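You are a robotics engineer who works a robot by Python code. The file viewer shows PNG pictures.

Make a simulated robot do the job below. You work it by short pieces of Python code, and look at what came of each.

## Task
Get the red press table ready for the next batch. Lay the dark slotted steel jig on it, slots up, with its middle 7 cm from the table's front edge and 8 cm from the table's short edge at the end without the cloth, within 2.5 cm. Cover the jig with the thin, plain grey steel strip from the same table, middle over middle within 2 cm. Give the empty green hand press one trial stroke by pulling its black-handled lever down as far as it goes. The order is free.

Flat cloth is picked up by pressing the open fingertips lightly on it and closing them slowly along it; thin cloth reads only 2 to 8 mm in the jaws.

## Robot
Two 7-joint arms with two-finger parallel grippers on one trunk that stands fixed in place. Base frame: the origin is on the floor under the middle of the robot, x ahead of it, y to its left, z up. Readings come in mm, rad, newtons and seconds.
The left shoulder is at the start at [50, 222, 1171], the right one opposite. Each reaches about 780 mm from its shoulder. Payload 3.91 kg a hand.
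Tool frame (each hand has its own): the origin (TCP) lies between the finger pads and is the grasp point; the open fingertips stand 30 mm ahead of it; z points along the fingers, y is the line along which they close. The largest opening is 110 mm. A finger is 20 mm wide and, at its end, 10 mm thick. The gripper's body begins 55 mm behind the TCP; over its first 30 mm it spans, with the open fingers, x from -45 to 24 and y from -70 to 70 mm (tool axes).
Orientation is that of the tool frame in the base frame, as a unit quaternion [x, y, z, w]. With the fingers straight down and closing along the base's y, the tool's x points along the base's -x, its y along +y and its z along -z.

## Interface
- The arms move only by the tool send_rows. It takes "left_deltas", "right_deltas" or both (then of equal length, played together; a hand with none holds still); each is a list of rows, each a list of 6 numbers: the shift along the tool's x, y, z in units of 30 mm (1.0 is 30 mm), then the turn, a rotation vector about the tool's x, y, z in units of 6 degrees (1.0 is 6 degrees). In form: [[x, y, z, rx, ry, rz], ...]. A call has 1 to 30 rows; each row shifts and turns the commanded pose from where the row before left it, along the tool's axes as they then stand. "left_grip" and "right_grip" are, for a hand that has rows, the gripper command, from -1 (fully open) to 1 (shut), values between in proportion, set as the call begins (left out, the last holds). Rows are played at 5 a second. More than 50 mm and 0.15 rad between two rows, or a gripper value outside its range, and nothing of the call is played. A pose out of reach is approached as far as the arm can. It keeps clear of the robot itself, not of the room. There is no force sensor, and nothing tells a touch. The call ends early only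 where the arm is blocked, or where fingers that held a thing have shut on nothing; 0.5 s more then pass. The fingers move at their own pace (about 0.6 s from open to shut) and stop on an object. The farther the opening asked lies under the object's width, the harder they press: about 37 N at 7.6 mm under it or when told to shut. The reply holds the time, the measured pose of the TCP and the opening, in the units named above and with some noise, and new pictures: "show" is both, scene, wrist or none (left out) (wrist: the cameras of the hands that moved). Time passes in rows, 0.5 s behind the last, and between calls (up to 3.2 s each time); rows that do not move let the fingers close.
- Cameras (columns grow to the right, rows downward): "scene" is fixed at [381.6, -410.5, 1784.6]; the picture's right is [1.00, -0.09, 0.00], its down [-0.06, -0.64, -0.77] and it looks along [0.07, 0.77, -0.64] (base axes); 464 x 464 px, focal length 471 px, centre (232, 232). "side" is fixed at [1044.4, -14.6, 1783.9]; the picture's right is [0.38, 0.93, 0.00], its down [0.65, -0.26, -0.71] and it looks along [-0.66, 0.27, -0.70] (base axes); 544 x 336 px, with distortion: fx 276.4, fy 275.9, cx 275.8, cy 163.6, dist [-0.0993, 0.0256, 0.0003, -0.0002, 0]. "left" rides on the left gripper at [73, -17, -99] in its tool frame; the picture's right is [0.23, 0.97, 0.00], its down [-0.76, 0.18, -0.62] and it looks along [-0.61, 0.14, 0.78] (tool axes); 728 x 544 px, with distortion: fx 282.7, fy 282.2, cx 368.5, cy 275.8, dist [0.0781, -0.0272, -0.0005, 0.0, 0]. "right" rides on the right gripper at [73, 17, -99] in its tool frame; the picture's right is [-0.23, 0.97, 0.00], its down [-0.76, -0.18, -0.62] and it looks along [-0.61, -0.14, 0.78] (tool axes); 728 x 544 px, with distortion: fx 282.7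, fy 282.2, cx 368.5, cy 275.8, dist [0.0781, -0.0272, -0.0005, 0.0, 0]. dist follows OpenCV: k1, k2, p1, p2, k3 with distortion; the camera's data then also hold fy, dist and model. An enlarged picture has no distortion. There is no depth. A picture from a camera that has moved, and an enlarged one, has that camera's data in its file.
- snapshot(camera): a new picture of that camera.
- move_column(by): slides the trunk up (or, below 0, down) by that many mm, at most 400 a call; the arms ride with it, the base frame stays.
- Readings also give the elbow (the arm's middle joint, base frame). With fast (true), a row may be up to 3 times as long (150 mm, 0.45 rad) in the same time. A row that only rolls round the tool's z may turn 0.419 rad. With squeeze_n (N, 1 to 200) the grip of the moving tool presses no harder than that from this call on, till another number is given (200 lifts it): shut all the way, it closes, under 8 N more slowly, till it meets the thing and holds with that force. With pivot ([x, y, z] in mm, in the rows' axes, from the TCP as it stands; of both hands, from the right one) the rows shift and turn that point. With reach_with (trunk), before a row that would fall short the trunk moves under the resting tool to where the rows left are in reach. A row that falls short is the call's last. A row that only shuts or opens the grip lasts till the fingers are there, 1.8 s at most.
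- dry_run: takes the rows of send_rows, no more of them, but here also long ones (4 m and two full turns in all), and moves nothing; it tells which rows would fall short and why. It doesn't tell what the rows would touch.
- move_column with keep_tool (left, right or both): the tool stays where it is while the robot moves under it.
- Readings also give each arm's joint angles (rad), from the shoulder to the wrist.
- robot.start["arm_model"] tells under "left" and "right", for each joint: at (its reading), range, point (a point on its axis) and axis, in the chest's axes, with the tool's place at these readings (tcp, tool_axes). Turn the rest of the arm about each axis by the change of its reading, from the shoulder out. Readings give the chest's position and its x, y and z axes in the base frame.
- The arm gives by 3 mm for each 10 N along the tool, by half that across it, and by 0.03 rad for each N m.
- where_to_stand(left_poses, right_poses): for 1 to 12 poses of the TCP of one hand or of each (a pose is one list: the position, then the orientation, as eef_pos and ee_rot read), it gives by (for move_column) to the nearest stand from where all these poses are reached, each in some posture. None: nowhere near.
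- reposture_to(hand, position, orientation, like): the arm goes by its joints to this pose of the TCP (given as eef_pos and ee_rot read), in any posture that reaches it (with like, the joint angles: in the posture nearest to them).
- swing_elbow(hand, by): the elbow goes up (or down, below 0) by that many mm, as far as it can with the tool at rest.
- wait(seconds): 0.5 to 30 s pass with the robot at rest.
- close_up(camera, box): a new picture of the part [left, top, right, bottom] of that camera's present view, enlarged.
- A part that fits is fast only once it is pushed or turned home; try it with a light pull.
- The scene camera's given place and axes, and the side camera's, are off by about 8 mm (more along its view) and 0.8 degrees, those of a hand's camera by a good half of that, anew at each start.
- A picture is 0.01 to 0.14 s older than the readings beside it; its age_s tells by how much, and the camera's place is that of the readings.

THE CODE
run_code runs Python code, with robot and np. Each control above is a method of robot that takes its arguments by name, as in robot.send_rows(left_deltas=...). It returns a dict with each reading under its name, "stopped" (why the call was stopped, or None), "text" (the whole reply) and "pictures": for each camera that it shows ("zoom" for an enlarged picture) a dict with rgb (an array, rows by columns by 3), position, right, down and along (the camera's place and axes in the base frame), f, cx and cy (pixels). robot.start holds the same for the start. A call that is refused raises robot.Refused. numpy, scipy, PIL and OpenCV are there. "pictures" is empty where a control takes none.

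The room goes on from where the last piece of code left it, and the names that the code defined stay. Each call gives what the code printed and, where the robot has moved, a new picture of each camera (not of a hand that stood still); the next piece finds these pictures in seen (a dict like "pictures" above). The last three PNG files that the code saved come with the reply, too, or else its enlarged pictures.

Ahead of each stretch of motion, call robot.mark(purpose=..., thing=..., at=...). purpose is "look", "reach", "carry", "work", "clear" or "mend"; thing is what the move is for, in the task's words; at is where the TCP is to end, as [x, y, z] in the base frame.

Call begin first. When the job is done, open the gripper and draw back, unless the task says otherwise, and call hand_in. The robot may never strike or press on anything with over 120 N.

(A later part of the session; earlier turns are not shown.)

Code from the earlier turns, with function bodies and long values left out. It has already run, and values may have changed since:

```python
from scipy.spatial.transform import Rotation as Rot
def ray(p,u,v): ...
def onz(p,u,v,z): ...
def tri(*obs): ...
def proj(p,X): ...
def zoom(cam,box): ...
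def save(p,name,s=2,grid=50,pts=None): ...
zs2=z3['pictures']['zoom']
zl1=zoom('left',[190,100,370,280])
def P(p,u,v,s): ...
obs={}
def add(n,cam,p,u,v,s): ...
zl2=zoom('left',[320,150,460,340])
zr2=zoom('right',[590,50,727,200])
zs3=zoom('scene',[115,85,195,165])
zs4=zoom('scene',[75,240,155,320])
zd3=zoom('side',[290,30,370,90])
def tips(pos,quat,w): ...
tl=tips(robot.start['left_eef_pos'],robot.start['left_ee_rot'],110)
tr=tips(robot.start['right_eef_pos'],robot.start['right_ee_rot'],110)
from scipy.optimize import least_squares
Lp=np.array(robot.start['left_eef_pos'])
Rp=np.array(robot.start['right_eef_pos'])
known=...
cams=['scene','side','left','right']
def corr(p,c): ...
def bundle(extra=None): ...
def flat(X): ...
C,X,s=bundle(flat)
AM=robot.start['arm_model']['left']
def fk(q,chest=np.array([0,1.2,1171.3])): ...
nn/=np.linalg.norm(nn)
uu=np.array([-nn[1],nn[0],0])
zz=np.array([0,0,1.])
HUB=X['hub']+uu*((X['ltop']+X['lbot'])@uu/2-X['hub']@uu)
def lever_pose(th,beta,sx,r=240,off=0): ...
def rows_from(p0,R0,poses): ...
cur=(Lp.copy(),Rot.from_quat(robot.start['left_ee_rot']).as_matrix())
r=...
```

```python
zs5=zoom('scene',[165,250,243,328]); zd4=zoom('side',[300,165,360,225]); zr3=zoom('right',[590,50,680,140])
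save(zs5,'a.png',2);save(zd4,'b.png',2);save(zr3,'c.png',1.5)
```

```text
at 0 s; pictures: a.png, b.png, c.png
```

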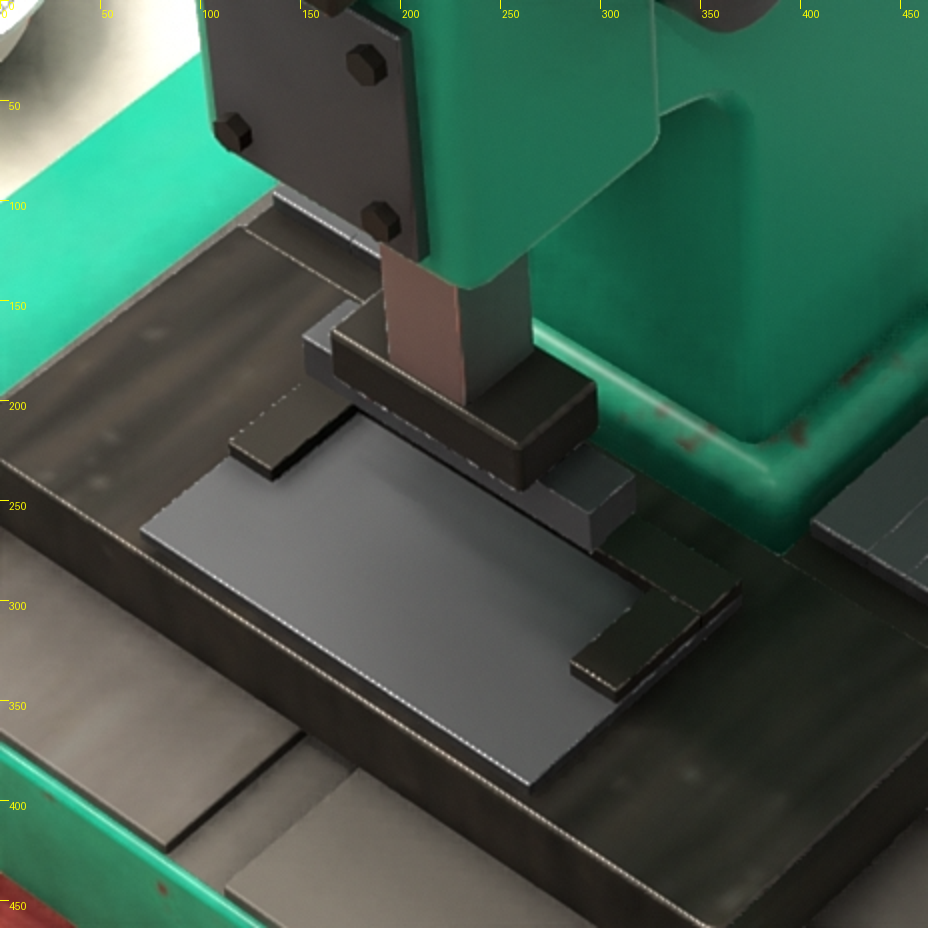

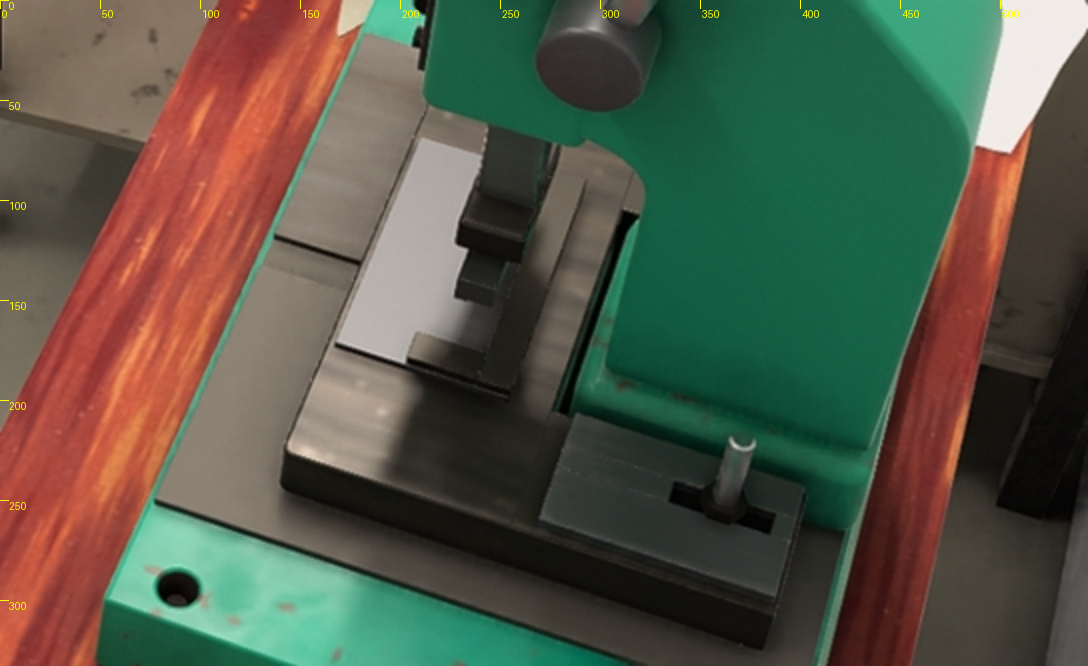

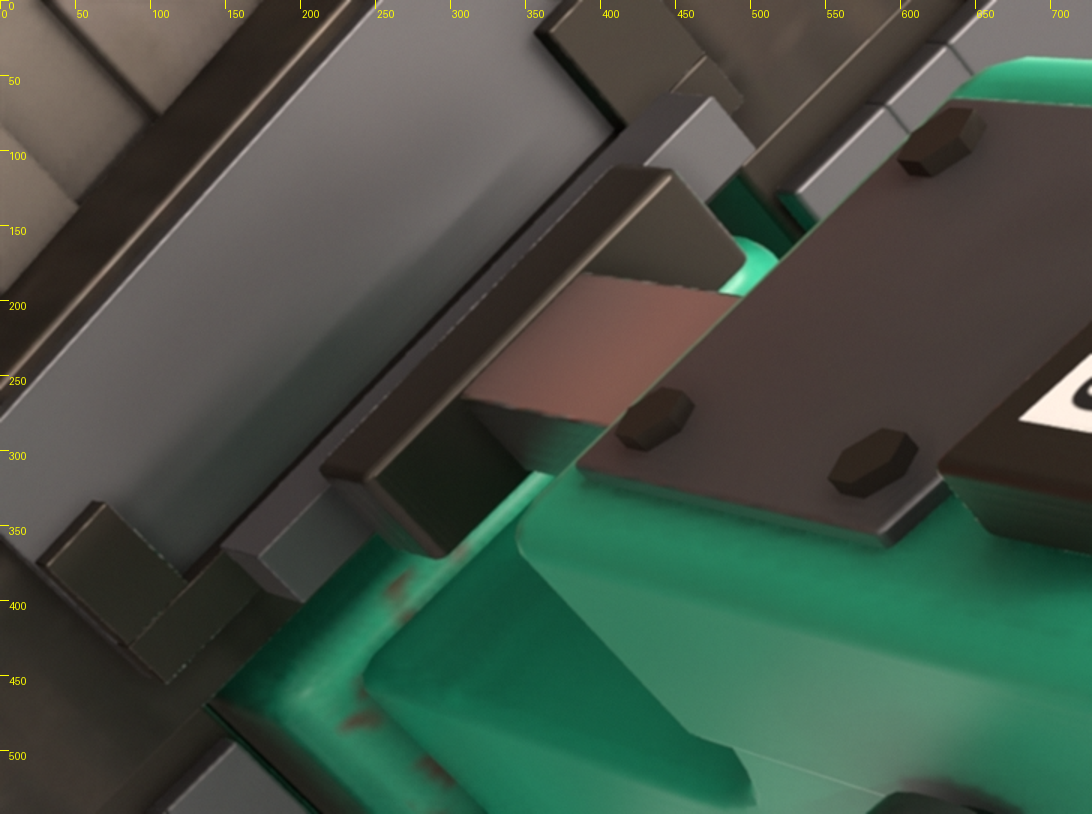

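```python
add('pb','scene',zs5,592,551,2);add('pb','side',zd4,455,296,2);add('pb','right',zr3,220,547,1.5)
add('pt','scene',zs5,590,513,2);add('pt','side',zd4,457,279,2);add('pt','right',zr3,258,555,1.5)
add('die','scene',zs5,529,785,2);add('die','side',zd4,336,343,2);add('die','right',zr2,124,295,1.5)
add('gd','scene',zs5,613,690,2);add('gd','side',zd4,408,358,2);add('gd','right',zr3,47,566,1.5)
add('hub','side',zd4,591,66,2)
C,X,s=bundle(flat)
for n in ('hub','ltop','lbot','ram','pb','pt','die','gd','cF','cB','jA','jB','jC','jD','sE','sG'): print(n,np.array([X[n]@uu,X[n]@nn,X[n][2]]),tri(*[(corr(p,C[c]),u,v) for c,p,u,v in obs[n]])[1])
HUB=X['hub']+uu*((X['ltop']+X['lbot'])@uu/2-X['hub']@uu)
print(HUB,np.degrees(np.arctan2((X['ltop']-HUB)@nn,(X['ltop']-HUB)[2])))
from scipy.spatial.transform import Slerp
def smooth(t): return t*t*(3-2*t)
def bez(pts,t):
    pts=[np.array(p,float) for p in pts]
    while len(pts)>1: pts=[a*(1-t)+b*t for a,b in zip(pts[:-1],pts[1:])]
    return pts[0]
def path(start,end,n,via=(),rot=(0,1),ease=0.7):
    sl=Slerp([0,1],Rot.from_matrix([start[1],end[1]]))
    ts=np.linspace(0,1,400);Q=np.array([bez([start[0],*via,end[0]],t) for t in ts])
    L=np.r_[0,np.cumsum(np.linalg.norm(np.diff(Q,axis=0),axis=1))]+ts*1e-6;L/=L[-1]
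    out=[]
    for i in range(1,n+1):
        t=i/n;s_=ease*smooth(t)+(1-ease)*t
        a=np.clip((t-rot[0])/(rot[1]-rot[0]),0,1);a=ease*smooth(a)+(1-ease)*a
        out.append((bez([start[0],*via,end[0]],np.interp(s_,L,ts)),sl(min(a,1)).as_matrix()))
    return out
def chk(poses,start=None):
    rows=np.array(rows_from(*(start or cur),poses))
    print('rows',len(rows),'max mm',np.linalg.norm(rows[:,:3],axis=1).max()*30,'max rad',np.radians(np.linalg.norm(rows[:,3:],axis=1).max()*6))
    print(robot.dry_run(left_deltas=rows.tolist())['text'])
def meas(r): return np.array(r['left_eef_pos']),Rot.from_quat(r['left_ee_rot']).as_matrix()
def go(poses,**k):
    global cur,last
    r=robot.send_rows(left_deltas=rows_from(*cur,poses),**k);last=r
    cur=poses[-1];p,R=meas(r)
    print('t',r['t'],'stopped',r['stopped'],'pos',p,'err(tool)',cur[1].T@(p-cur[0]),'rot err deg',np.degrees(Rot.from_matrix(cur[1].T@R).as_rotvec()),'w',r['left_width'],'\n  q',r['left_joint angles'],'elbow',r['left_elbow'],'chest',r['chest position'])
    return r
pre=lever_pose(17.2,0,-1,off=-75)
p1=path(cur,pre,16,via=[pre[0]+zz*60-nn*80+uu*20])
chk(p1)
for p,R in p1: 
    c=p+R@[73,-17,-99]; w=p+R@[0,0,-190]
    print(np.array([p@uu,p@nn,p[2]]),np.array([c@uu,c@nn,c[2]]),w)
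```

```text
hub [ 24.302 649.856 997.3  ] [1.4, 0.5, 1.3]
ltop [  36.221  731.328 1264.229] [0.6, 0.6]
lbot [  36.288  705.825 1175.971] [0.2, 0.1, 0.1]
ram [  92.307  623.102 1096.748] [0.1, 0.3, 0.2]
pb [ 45.883 614.516 825.987] [0.4, 0.5, 0.2]
pt [ 46.492 614.767 837.563] [0.4, 0.4, 0.4]
die [ 28.858 572.503 795.793] [0.2, 0.1, 0.2]
gd [ 29.461 602.737 800.462] [0.5, 0.3, 0.3]
cF [-325.133  440.491  715.881] [0.4, 0.4, 0.2, 0.2]
cB [-325.143  825.185  715.599] [0.5, 0.7, 0.3]
jA [-153.335  461.94   724.803] [0.5, 0.0, 0.5, 0.1]
jB [-153.338  445.705  724.25 ] [0.5, 0.3, 0.5, 0.4]
jC [-246.07   444.809  724.503] [0.7, 0.6, 0.4, 0.3]
jD [-246.318  461.658  724.81 ] [0.6, 0.2, 0.5, 0.3]
sE [-180.258  634.705  717.36 ] [0.6, 0.3, 0.4, 0.6]
sG [-286.073  594.146  717.318] [0.3, 0.3, 0.3]
[431.364 487.393 997.3  ] 16.97317214483691
rows 16 max mm 19.467781861401836 max rad 0.1366099360582665
every row is in reach
[ 110.976  542.037 1362.102] [ 155.677  477.913 1458.585] [ 295.199  467.472 1551.92 ]
[ 112.395  549.493 1356.405] [ 164.04   484.661 1448.863] [ 289.028  480.277 1545.286]
[ 114.096  559.208 1348.986] [ 174.381  493.709 1435.557] [ 281.389  497.006 1535.464]
[ 115.903  570.82  1340.126] [ 185.831  504.91  1418.77 ] [ 272.982  516.983 1522.015]
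[ 117.638  583.963 1330.107] [ 197.472  518.096 1398.715] [ 264.609  539.43  1504.617]
[ 119.134  598.269 1319.215] [ 208.393  533.055 1375.776] [ 257.126  563.472 1483.191]
[ 120.245  613.362 1307.739] [ 217.767  549.508 1350.532] [ 251.353  588.165 1457.969]
[ 120.856  628.859 1295.972] [ 224.933  567.089 1323.748] [ 247.979  612.551 1429.537]
[ 120.896  644.373 1284.211] [ 229.468  585.347 1296.332] [ 247.452  635.727 1398.812]
[ 120.346  659.51  1272.754] [ 231.24   603.749 1269.266] [ 249.905  656.92  1366.976]
[ 119.249  673.879 1261.897] [ 230.421  621.702 1243.529] [ 255.105  675.543 1335.373]
[ 117.713  687.089 1251.933] [ 227.475  638.581 1220.022] [ 262.46   691.235 1305.397]
[ 115.909  698.756 1243.147] [ 223.104  653.751 1199.525] [ 271.072  703.853 1278.388]
[ 114.06   708.509 1235.814] [ 218.166  666.595 1182.671] [ 279.825  713.446 1255.559]
[ 112.422  715.984 1230.2  ] [ 213.588  676.529 1169.97 ] [ 287.506  720.18  1237.974]
[ 111.254  720.826 1226.567] [ 210.254  682.999 1161.859] [ 292.936  724.246 1226.567]
at 0 s; pictures: scene, side
```

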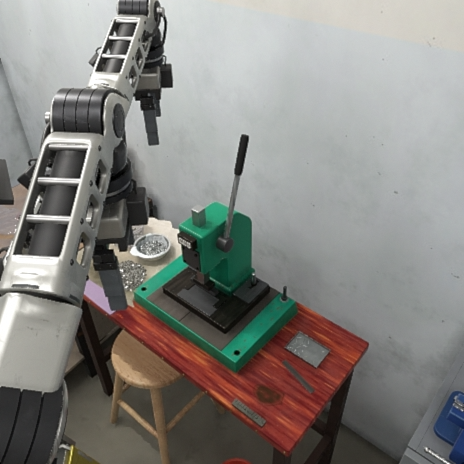

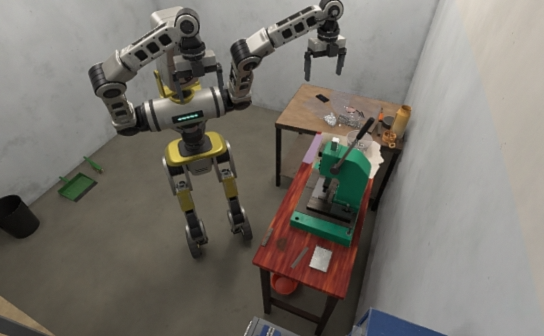

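```python
def G(w): return float(1-2*w/110)
TH0=17.0
pre=lever_pose(TH0,0,-1,off=-65)
robot.mark(purpose='reach',thing='black-handled lever of the green hand press',at=lever_pose(TH0,0,-1)[0].tolist())
r=go(path(cur,pre,16,via=[pre[0]+zz*55-nn*75+uu*30]),left_grip=G(70))
```

```text
t 3.7 stopped None pos [ 433.7  582.5 1226.5] err(tool) [ 0.571 -0.796 -0.242] rot err deg [-0.064 -0.113  0.07 ] w 70.0 
  q [2.428, 0.904, 2.377, 0.791, 1.499, 1.88, 1.55] elbow [172.4, 464.9, 1292.5] chest [-0.2, 1.1, 1170.8]
at 4 s; pictures: scene, left, side
```

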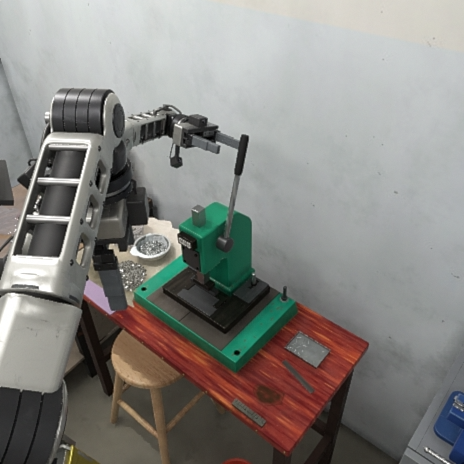

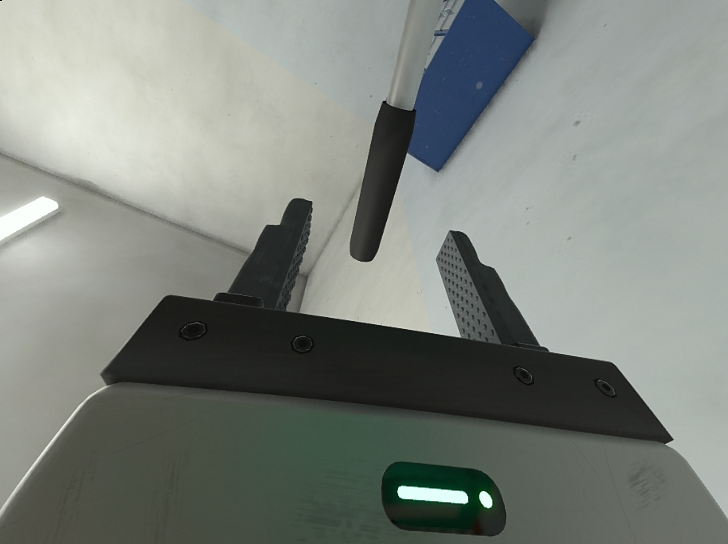

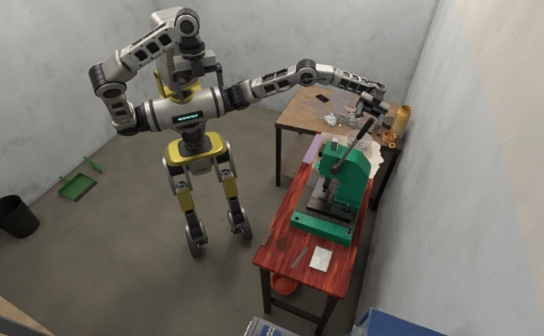

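```python
L1=seen['left']
p,R=meas(last)
pts=[X['lbot'],X['ltop'],lever_pose(TH0,0,-1)[0],lever_pose(TH0,0,-1,r=160)[0]]+tips(p,last['left_ee_rot'],70)
zl3=zoom('left',[250,20,510,290])
save(corr(zl3,C['left']),'a.png',1.5,pts=pts)
zs6=zoom('scene',[180,110,260,190]); save(corr(zs6,C['scene']),'b.png',1.5,pts=pts)
zd5=zoom('side',[335,90,405,150]); save(corr(zd5,C['side']),'c.png',1.5,pts=pts)
```

```text
at 4 s; pictures: a.png, b.png, c.png
```

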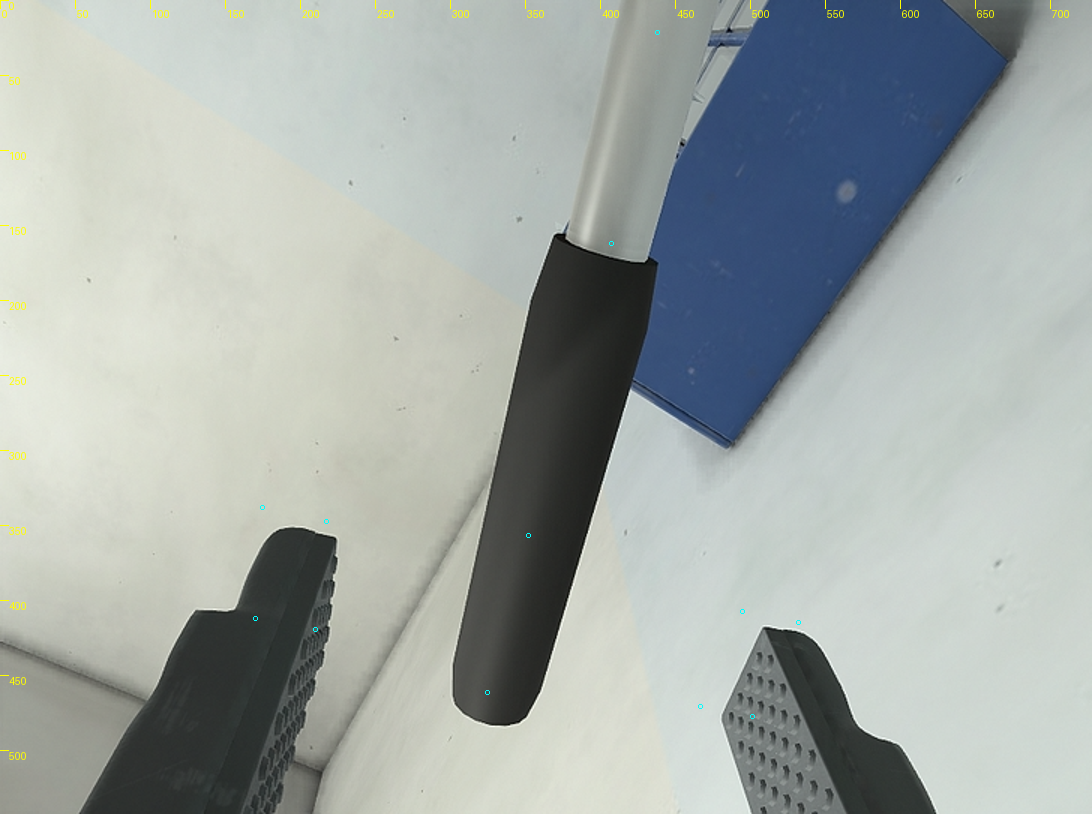

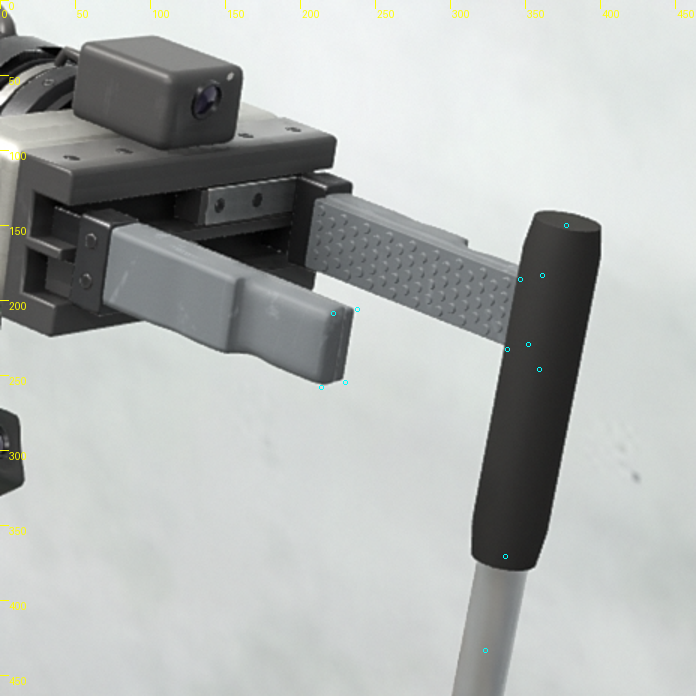

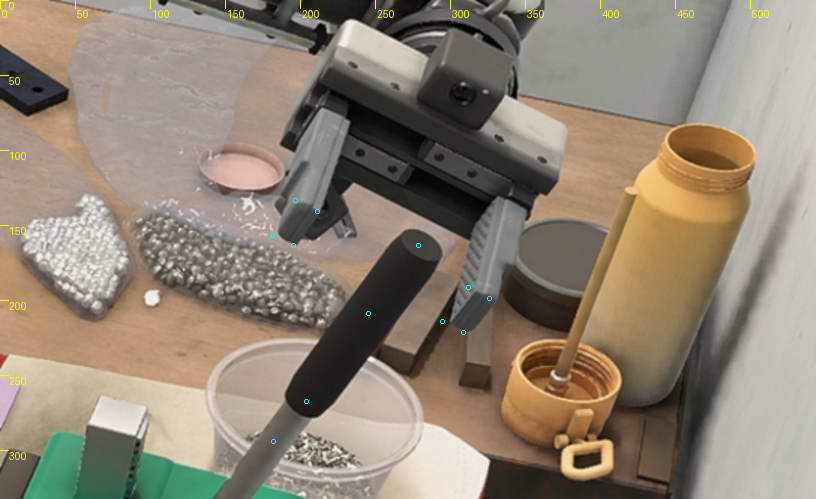

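```python
def tp(x,y,z): return p+R@np.array([x,y,z])
print(proj(corr(zl3,C['left']),tp(10,35,30))*1.5,proj(corr(zd5,C['side']),tp(10,35,30))*1.5,proj(corr(zs6,C['scene']),tp(10,-35,30))*1.5)
for _ in range(2):
  known+= [('left',P(zl3,336,537,1.5),tp(10,-36.1,29.5)),('left',P(zl3,766,627,1.5),tp(10,36.1,29.5)),('left',P(zl3,722,718,1.5),tp(-10,36.1,29.5)),
  ('side',P(zd5,451,322,1.5),tp(10,36.1,29.5)),('side',P(zd5,297,241,1.5),tp(10,-36.1,29.5)),('scene',P(zs6,343,380,1.5),tp(10,-36.1,29.5)),('scene',P(zs6,354,307,1.5),tp(-10,-36.1,29.5))]
add('lbot','left',zl3,607,246,1.5);add('lbot','scene',zs6,505,560,1.5);add('ltop','scene',zs6,567,222,1.5);add('ltop','side',zd5,421,246,1.5)
C,X,s=bundle(flat)
print(s.cost)
for c in C: print(c,C[c][:3],np.degrees(C[c][3:]))
for n in ('hub','ltop','lbot','ram','pb','die','cF','cB','jA','jB','jC','jD','sE','sG'): print(n,np.array([X[n]@uu,X[n]@nn,X[n][2]]),tri(*[(corr(p_,C[c]),u,v) for c,p_,u,v in obs[n]])[1])
for c,(p_,u,v),K in known[:14]: print(c,proj(corr(p_,C[c]),K)-[u,v])
HUB=X['hub']+uu*((X['ltop']+X['lbot'])@uu/2-X['hub']@uu)
print(HUB,[np.degrees(np.arctan2((X[n]-HUB)@nn,(X[n]-HUB)[2])) for n in('ltop','lbot')])
d=X['cB']-X['cF'];print(np.degrees(np.arctan2(d[1],d[0])))
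```

```text
[742.249 610.269] [441.406 320.57 ] [344.72  381.827]
20.739714750013682
scene [ 2.33   0.317 11.746] [-0.145 -0.873  0.406]
side [0.215 0.048 2.212] [-0.183 -0.119  0.137]
left [-4.487  0.775 -2.767] [-0.507 -0.25   0.142]
right [-1.161 -5.958  3.715] [ 0.015 -0.138 -0.082]
hub [ 23.383 647.242 998.942] [1.3, 0.5, 1.3]
ltop [  35.563  730.14  1264.411] [0.5, 1.0, 0.7, 0.6]
lbot [  34.716  702.499 1176.372] [0.9, 0.8, 0.7, 0.5, 0.4]
ram [  90.979  620.049 1097.914] [0.5, 0.2, 0.6]
pb [ 44.846 611.471 828.654] [0.3, 0.5, 0.2]
die [ 27.941 569.578 798.654] [0.2, 0.1, 0.2]
cF [-324.371  437.832  718.832] [0.6, 0.5, 0.4, 0.3]
cB [-324.846  820.62   718.662] [0.7, 0.8, 0.4]
jA [-153.277  459.402  727.684] [0.5, 0.2, 0.5, 0.1]
jB [-153.264  443.24   727.129] [0.4, 0.1, 0.5, 0.3]
jC [-245.619  442.235  727.359] [0.6, 0.4, 0.3, 0.3]
jD [-245.886  459.004  727.674] [0.6, 0.3, 0.5, 0.3]
sE [-180.352  631.262  720.459] [0.5, 0.3, 0.4, 0.6]
sG [-285.664  590.783  720.4  ] [0.3, 0.2, 0.2]
scene [ 0.731 -1.15 ]
scene [ 1.198 -0.844]
scene [0.083 0.322]
side [-0.378 -0.577]
side [0.822 0.015]
side [2.628 0.132]
side [2.496 0.424]
left [ 0.241 -1.418]
left [-0.764 -1.061]
left [-0.566  0.759]
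side [-0.568 -0.125]
side [-0.696  2.042]
scene [-0.235 -0.277]
scene [ 0.567 -0.637]
[430.318 484.751 998.942] [np.float64(17.34202669007078), np.float64(17.29813527944583)]
45.22556800425663
at 4 s; pictures: none, as the robot has not moved
```

```python
TH0=17.3
def LP(th): return lever_pose(th,0,-1,r=240,off=2)
robot.mark(purpose='reach',thing='black-handled lever of the green hand press',at=LP(TH0)[0].tolist())
go(path(cur,LP(TH0),5))
r=go([cur],left_grip=1)
```

```text
t 5.2 stopped None pos [ 480.3  533.4 1226.5] err(tool) [ 1.998 -1.088 -0.696] rot err deg [-0.122  0.271  0.039] w 70.0 
  q [2.426, 0.752, 2.419, 0.974, 1.532, 1.772, 1.475] elbow [197.3, 434.0, 1315.6] chest [1.3, -0.4, 1170.4]
t 6.0 stopped None pos [ 480.8  534.3 1227.3] err(tool) [ 0.94  -0.379 -0.974] rot err deg [-0.122  0.271  0.039] w 19.0 
  q [2.424, 0.754, 2.421, 0.969, 1.534, 1.77, 1.477] elbow [198.6, 437.4, 1318.0] chest [1.6, -0.1, 1170.5]
at 6 s; pictures: scene, left, side
```

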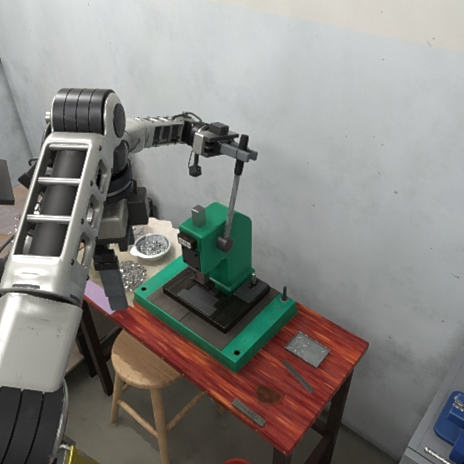

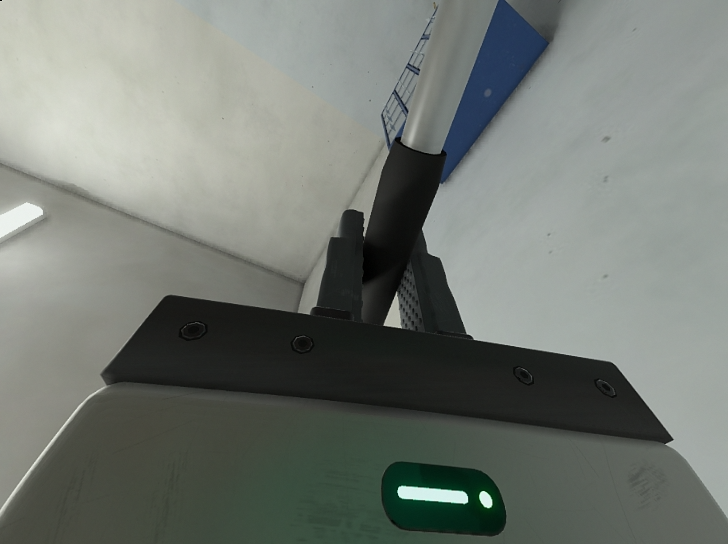

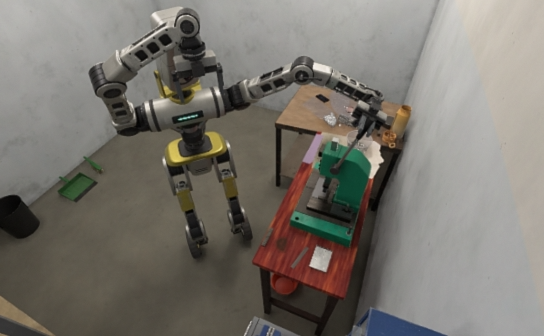

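```python
def arc(a,b,n,ease=0.6):
    return [LP(a+(b-a)*(ease*smooth(i/n)+(1-ease)*i/n)) for i in range(1,n+1)]
def ang():
    p,_=meas(last);d=p-HUB;return np.degrees(np.arctan2(d@nn,d[2])),np.hypot(d@nn,d[2]),d@uu
ps=arc(TH0,TH0-45,11);chk(ps)
robot.mark(purpose='work',thing='black-handled lever of the green hand press',at=ps[-1][0].tolist())
go(ps);TH=TH0-45;print(TH,ang())
za=zoom('scene',[165,250,243,328]); zb=zoom('side',[300,165,360,225]); zc=zoom('right',[590,50,727,200])
pts=[X['pb']-zz*k for k in range(0,31,5)]
save(corr(za,C['scene']),'a.png',2,pts=pts);save(corr(zb,C['side']),'b.png',2,pts=pts);save(corr(zc,C['right']),'c.png',1.5,pts=pts)
```

```text
rows 11 max mm 22.226311677029337 max rad 0.09264275856754287
every row is in reach
t 8.6 stopped None pos [ 351.9  406.8 1209.1] err(tool) [ 2.532 -0.204 -2.903] rot err deg [-0.447  0.073  0.177] w 19.0 
  q [2.838, 0.417, 2.098, 1.962, 1.375, 1.805, 0.154] elbow [141.5, 353.6, 1422.4] chest [1.4, 1.5, 1171.1]
-27.7 (np.float64(-27.749241782931083), np.float64(237.46853416959462), np.float64(0.9027044088968209))
at 9 s; pictures: scene, left, side, a.png, b.png, c.png
```

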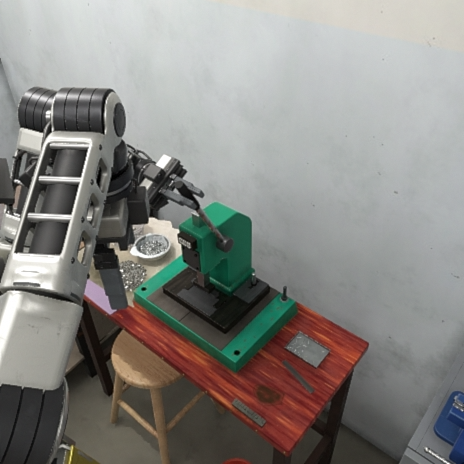

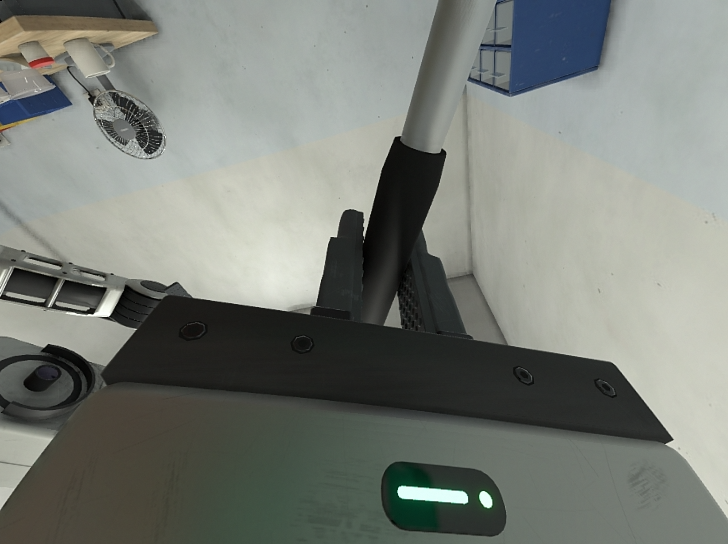

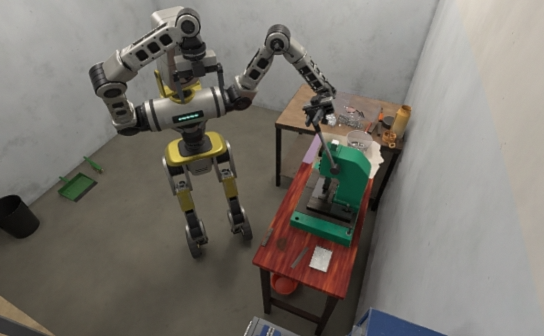

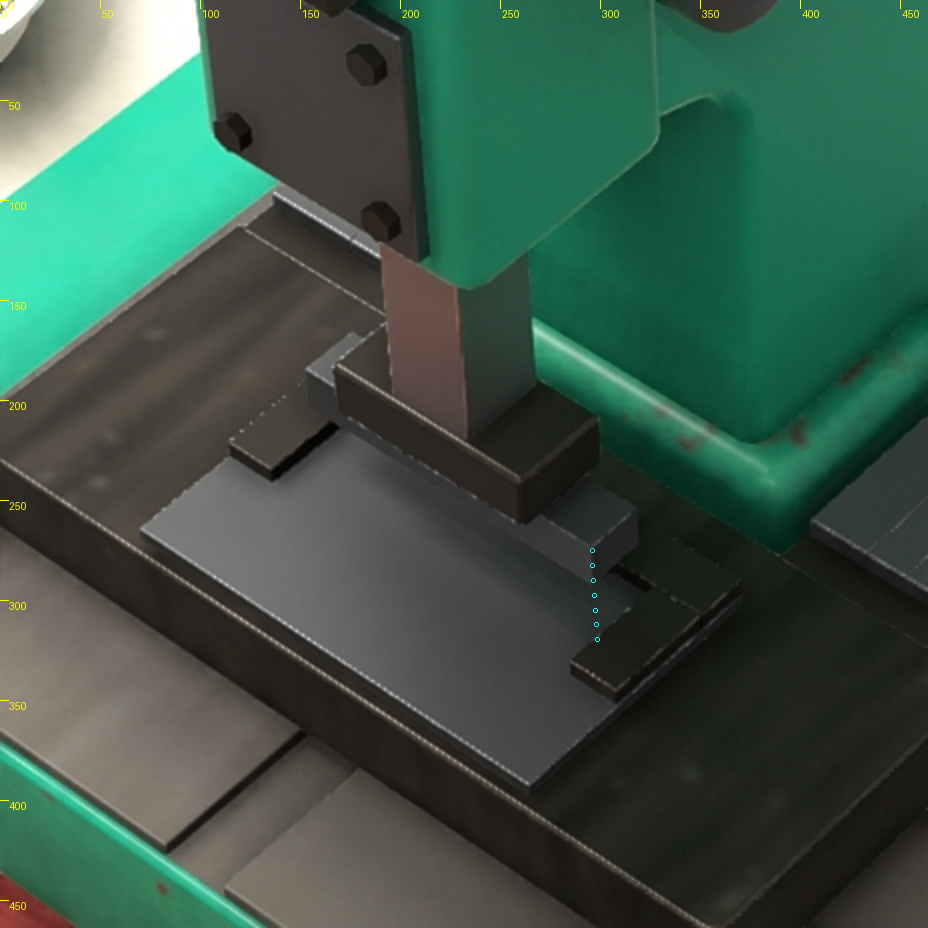

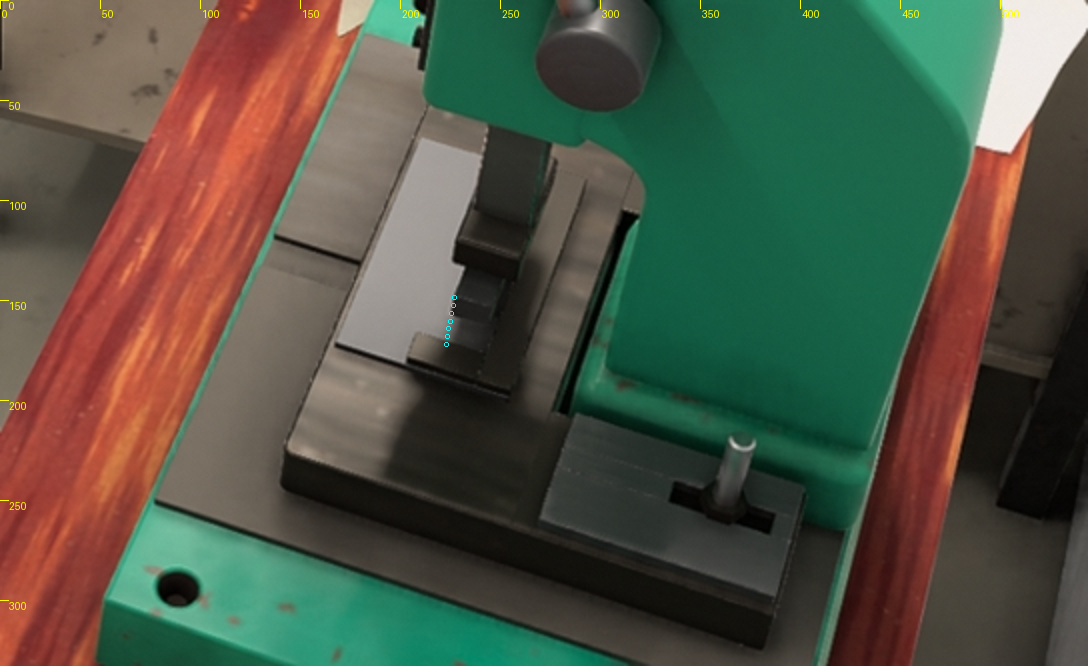

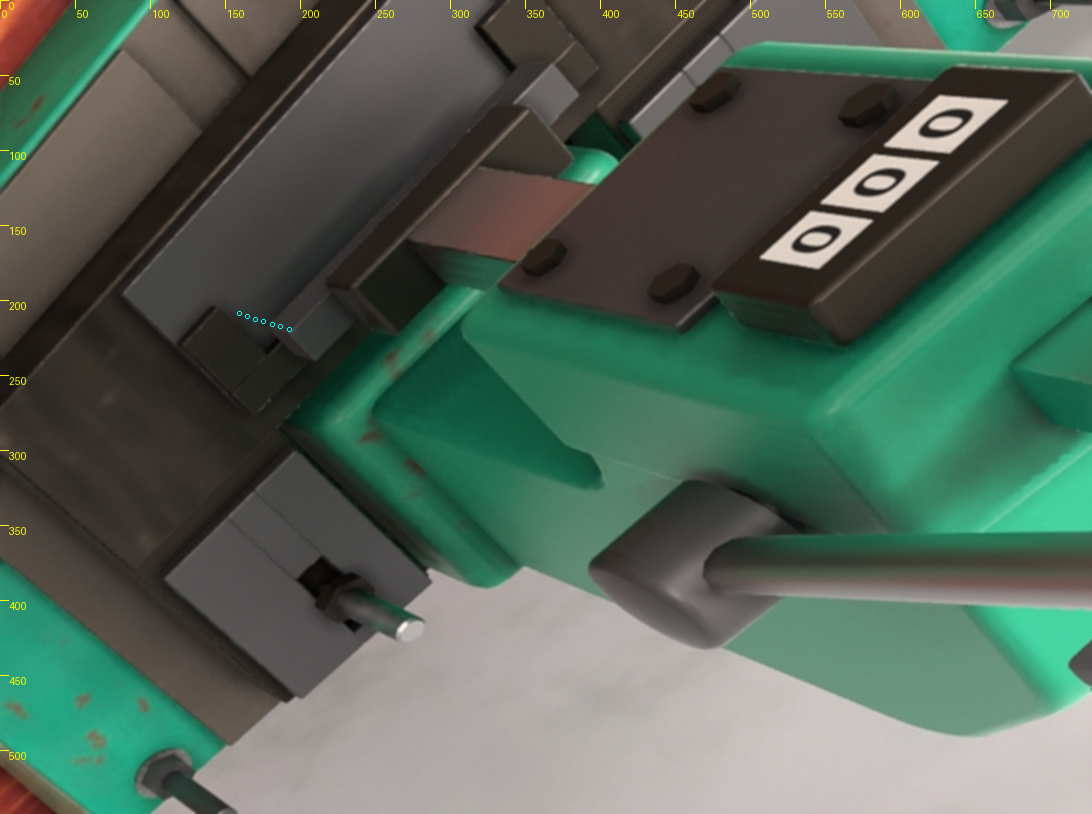

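```python
RR,OFF=240.,2.
log=[]
def pull(dth,n):
    global TH,RR,OFF
    a,rm,um=ang()
    r1=RR+0.4*(rm-RR);o1=OFF+0.4*(-um-OFF)
    ps=[lever_pose(TH-dth*i/n,0,-1,r=RR+(r1-RR)*i/n,off=OFF+(o1-OFF)*i/n) for i in range(1,n+1)]
    global cur,last
    last=robot.send_rows(left_deltas=rows_from(*cur,ps));cur=ps[-1]
    TH-=dth;RR,OFF=r1,o1
    a,rm,um=ang();lag=np.radians(a-TH)*RR
    log.append((TH,a,rm,um))
    print(f"stroke {TH0-TH:.1f} lag {lag:.1f} r {rm:.1f}/{RR:.1f} u {um:.1f} w {last['left_width']} rot",np.degrees(Rot.from_matrix(cur[1].T@meas(last)[1]).as_rotvec()),last['stopped'],last['left_elbow'],last['t'])
    return lag
robot.mark(purpose='work',thing='black-handled lever of the green hand press',at=LP(TH0-100)[0].tolist())
lag=pull(16,5)
while lag<2.5 and last['stopped'] is None and last['left_width']<21 and TH0-TH<85:
    lag=pull(2.5,1)
print(last['text'])
za=zoom('scene',[165,225,243,303]); save(corr(za,C['scene']),'a.png',2,pts=pts)
```

```text
stroke 61.0 lag 2.4 r 237.2/239.0 u -0.0 w 19.0 rot [-0.341  0.157  0.002] None [131.4, 364.9, 1421.1] 10.0
stroke 63.5 lag -0.4 r 236.6/238.3 u 0.4 w 19.0 rot [-0.207  0.021  0.287] None [127.8, 369.0, 1418.1] 10.7
stroke 66.0 lag 0.1 r 237.7/237.6 u 0.3 w 19.0 rot [-0.317  0.05   0.287] None [136.5, 371.7, 1416.3] 11.4
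stroke 68.5 lag 0.0 r 236.9/237.6 u 1.9 w 19.0 rot [-0.208  0.048  0.459] None [134.5, 375.8, 1411.5] 12.0
stroke 71.0 lag 1.7 r 236.7/237.3 u 0.3 w 19.0 rot [-0.199 -0.017 -0.03 ] None [137.1, 377.1, 1408.4] 12.7
stroke 73.5 lag 1.6 r 236.7/237.1 u 0.0 w 19.0 rot [-0.183  0.122 -0.021] None [136.3, 382.5, 1402.6] 13.4
stroke 76.0 lag 2.1 r 236.1/236.9 u 0.3 w 19.0 rot [-0.18   0.1    0.115] None [142.0, 387.0, 1397.8] 13.9
stroke 78.5 lag 1.0 r 236.2/236.6 u -0.4 w 19.0 rot [-0.228  0.142  0.331] None [143.7, 398.8, 1393.4] 14.6
stroke 81.0 lag 0.9 r 237.2/236.4 u -0.1 w 19.0 rot [-0.312  0.241  0.159] None [143.5, 406.3, 1387.4] 15.3
stroke 83.5 lag 0.9 r 236.9/236.7 u 0.9 w 19.0 rot [-0.196  0.201  0.226] None [142.1, 412.6, 1377.5] 15.9
stroke 86.0 lag 1.4 r 235.4/236.8 u 0.5 w 19.0 rot [-0.179  0.201  0.054] None [145.3, 422.9, 1371.5] 16.5
t: 16.5
left_eef_pos: [276.0, 329.6, 1085.8]
left_ee_rot: [0.59, 0.389, 0.149, 0.692]
left_width: 19.0
left_joint angles: [2.751, 0.674, 2.061, 2.327, 1.175, 1.653, -1.178]
left_elbow: [145.3, 422.9, 1371.5]
right_eef_pos: [275.2, 55.2, 1364.7]
right_ee_rot: [0.0, 1.0, 0.0, 0.0]
right_width: 110.1
right_joint angles: [2.546, -0.031, -1.457, 1.073, -0.668, 2.012, -1.759]
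right_elbow: [214.2, -191.9, 1417.1]
left joints allow a turn about the tool's z of: [1.92, -4.189]
trunk travel left (down, up): [-413.0, 69.0]
chest position: [0.5, 1.2, 1171.6]
chest axes: [[1.0, 0.0, -0.0008], [0.0, 1.0, -0.0006], [0.0008, 0.0006, 1.0]]
at 16 s; pictures: scene, left, side, a.png
```

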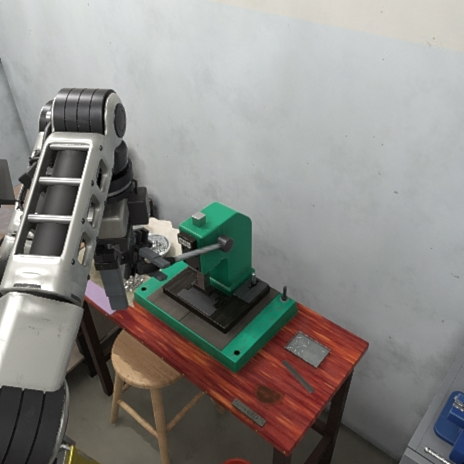

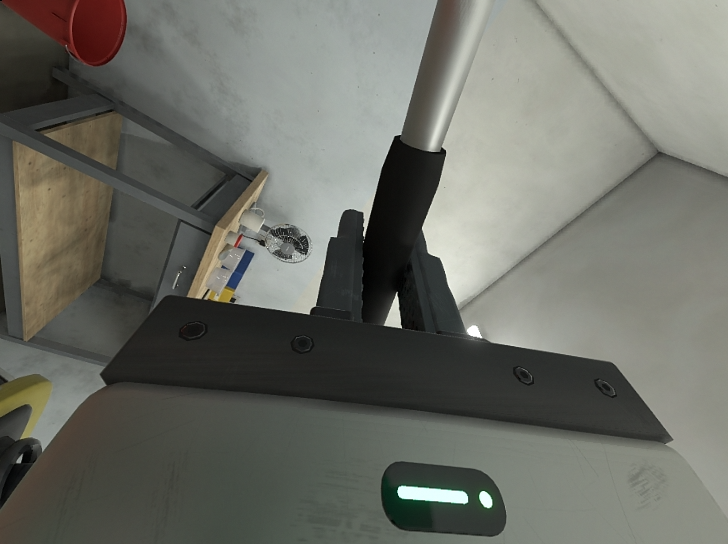

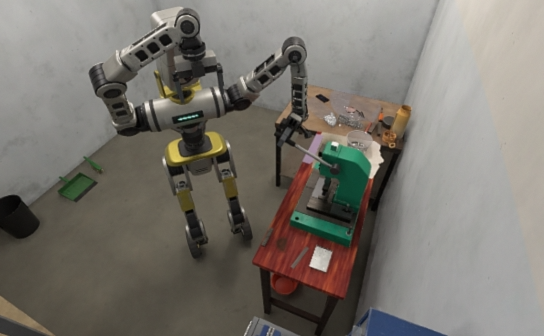

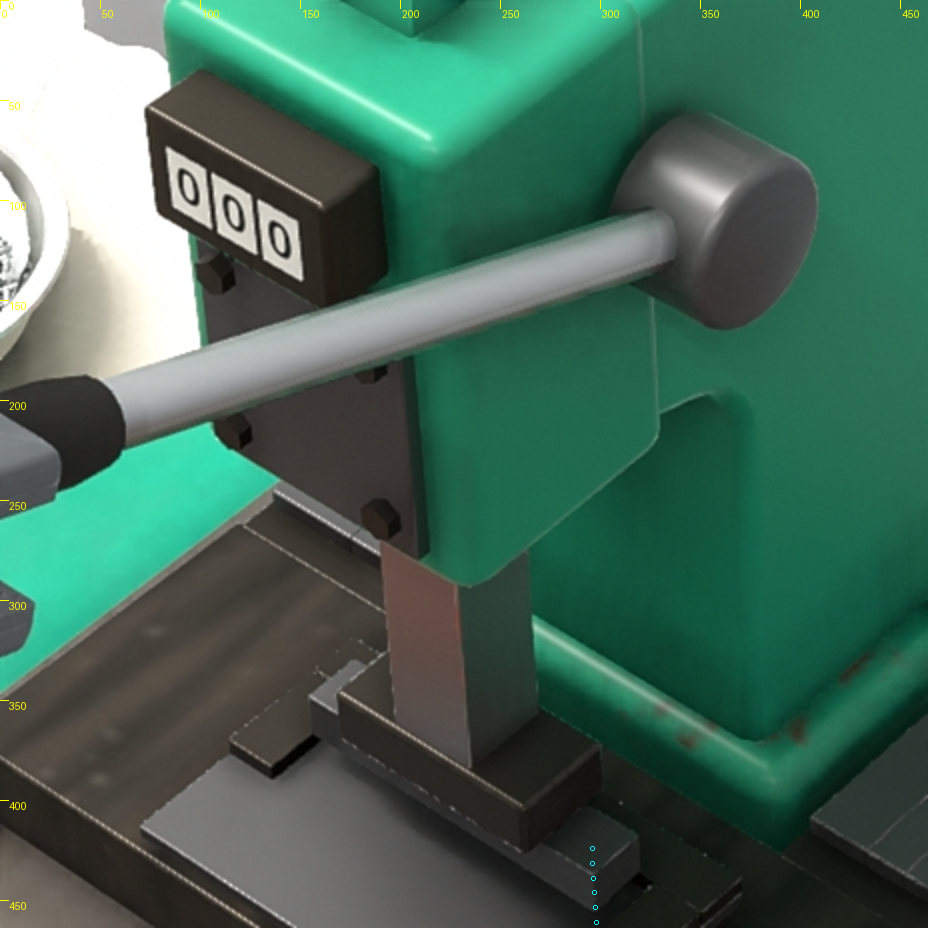

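```python
chk([lever_pose(TH-k,0,-1,r=RR,off=OFF) for k in range(4,44,4)])
robot.mark(purpose='work',thing='black-handled lever of the green hand press',at=LP(TH0-115)[0].tolist())
lag=0
while lag<4 and last['stopped'] is None and last['left_width']<20.5 and TH0-TH<124:
    lag=pull(2.5,1)
print(last['text'])
za=zoom('scene',[165,230,243,308]); save(corr(za,C['scene']),'a.png',2,pts=pts)
```

```text
rows 10 max mm 16.528089331541445 max rad 0.06981317007977329
every row is in reach
stroke 88.5 lag 1.9 r 236.1/236.3 u 0.5 w 19.0 rot [-0.095  0.136  0.159] None [139.4, 429.3, 1361.5] 17.2
stroke 91.0 lag -0.3 r 236.6/236.2 u 1.0 w 19.0 rot [-0.262  0.214  0.171] None [146.8, 435.1, 1351.8] 17.7
stroke 93.5 lag 2.0 r 236.3/236.3 u 1.0 w 19.0 rot [-0.157  0.106  0.009] None [148.2, 444.8, 1342.6] 18.3
stroke 96.0 lag 2.1 r 236.3/236.3 u 0.5 w 19.0 rot [-0.264  0.261 -0.147] None [144.6, 449.5, 1335.7] 19.0
stroke 98.5 lag 2.8 r 236.0/236.3 u 0.5 w 19.0 rot [-0.288  0.14  -0.013] None [144.8, 457.4, 1324.1] 19.5
stroke 101.0 lag 4.8 r 235.0/236.2 u 0.5 w 19.0 rot [-0.593  0.279 -0.531] None [138.1, 465.7, 1316.1] 20.2
t: 20.2
left_eef_pos: [266.0, 319.5, 1029.5]
left_ee_rot: [0.631, 0.311, 0.236, 0.67]
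left_width: 19.0
left_joint angles: [2.651, 0.906, 2.149, 2.278, 1.138, 1.539, -1.578]
left_elbow: [138.1, 465.7, 1316.1]
right_eef_pos: [273.9, 53.6, 1366.0]
right_ee_rot: [0.0, 1.0, 0.001, 0.0]
right_width: 110.1
right_joint angles: [2.546, -0.031, -1.457, 1.075, -0.668, 2.011, -1.759]
right_elbow: [214.2, -191.9, 1417.1]
left joints allow a turn about the tool's z of: [1.396, -4.712]
trunk travel left (down, up): [-413.0, 69.0]
chest position: [-0.2, 0.8, 1171.8]
chest axes: [[1.0, 0.0, 0.0], [0.0, 1.0, -0.0001], [0.0, 0.0001, 1.0]]
at 20 s; pictures: scene, left, side, a.png
```

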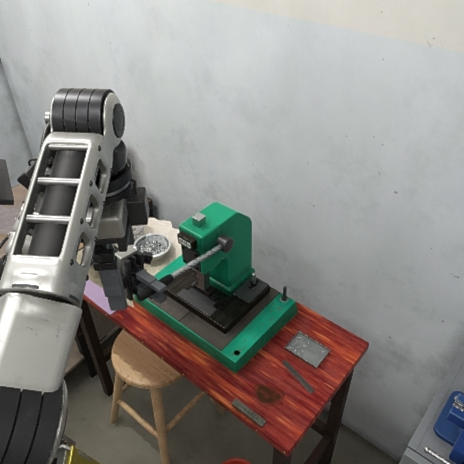

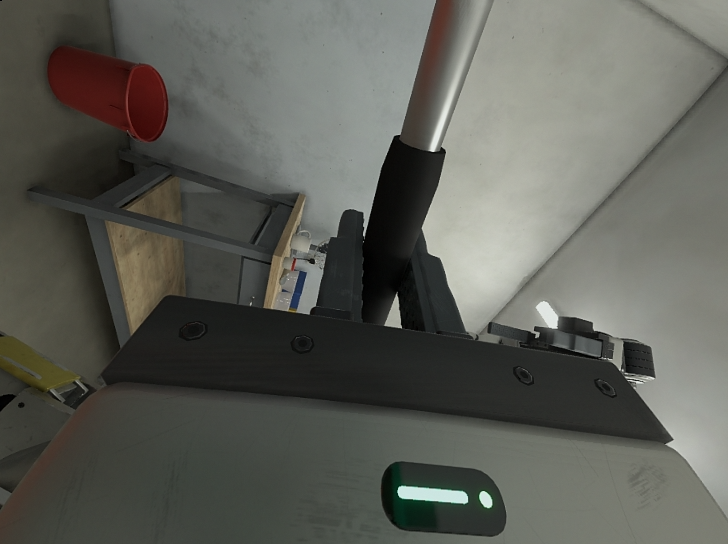

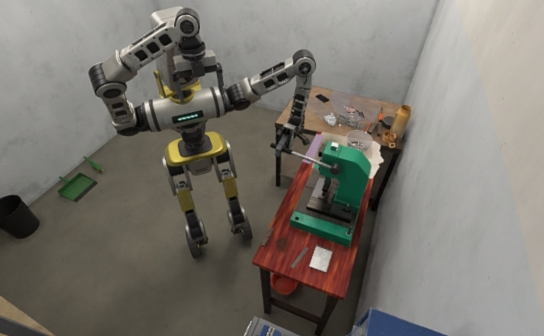

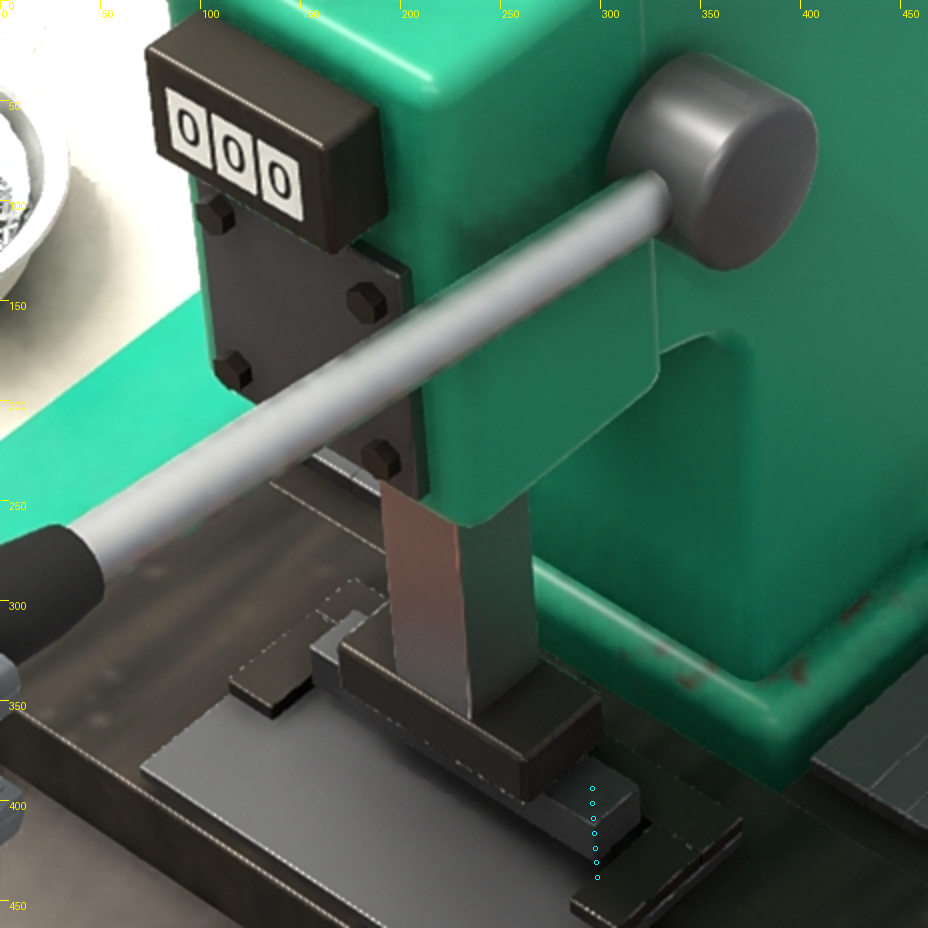

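```python
print(ang())
robot.mark(purpose='work',thing='black-handled lever of the green hand press',at=lever_pose(TH-1,0,-1,r=RR,off=OFF)[0].tolist())
lag=pull(1.1,1);print(ang())
zb=zoom('scene',[165,230,243,308]); save(corr(zb,C['scene']),'a.png',2,pts=pts)
for i in range(3):
    last=robot.snapshot(camera='left')
    try: print(ang())
    except Exception as e: print(last.keys());break
```

```text
(np.float64(-82.52952717558878), np.float64(235.03537610958588), np.float64(0.5468261427213363))
stroke 102.1 lag 9.3 r 235.0/235.7 u 0.5 w 19.1 rot [-0.85   0.241 -1.21 ] None [138.9, 469.3, 1313.1] 20.7
(np.float64(-82.55147599320189), np.float64(234.95264525642227), np.float64(0.47575032798452105))
dict_keys(['stopped', 'text', 'taken', 'pictures'])
at 21 s; pictures: scene, side, a.png
```

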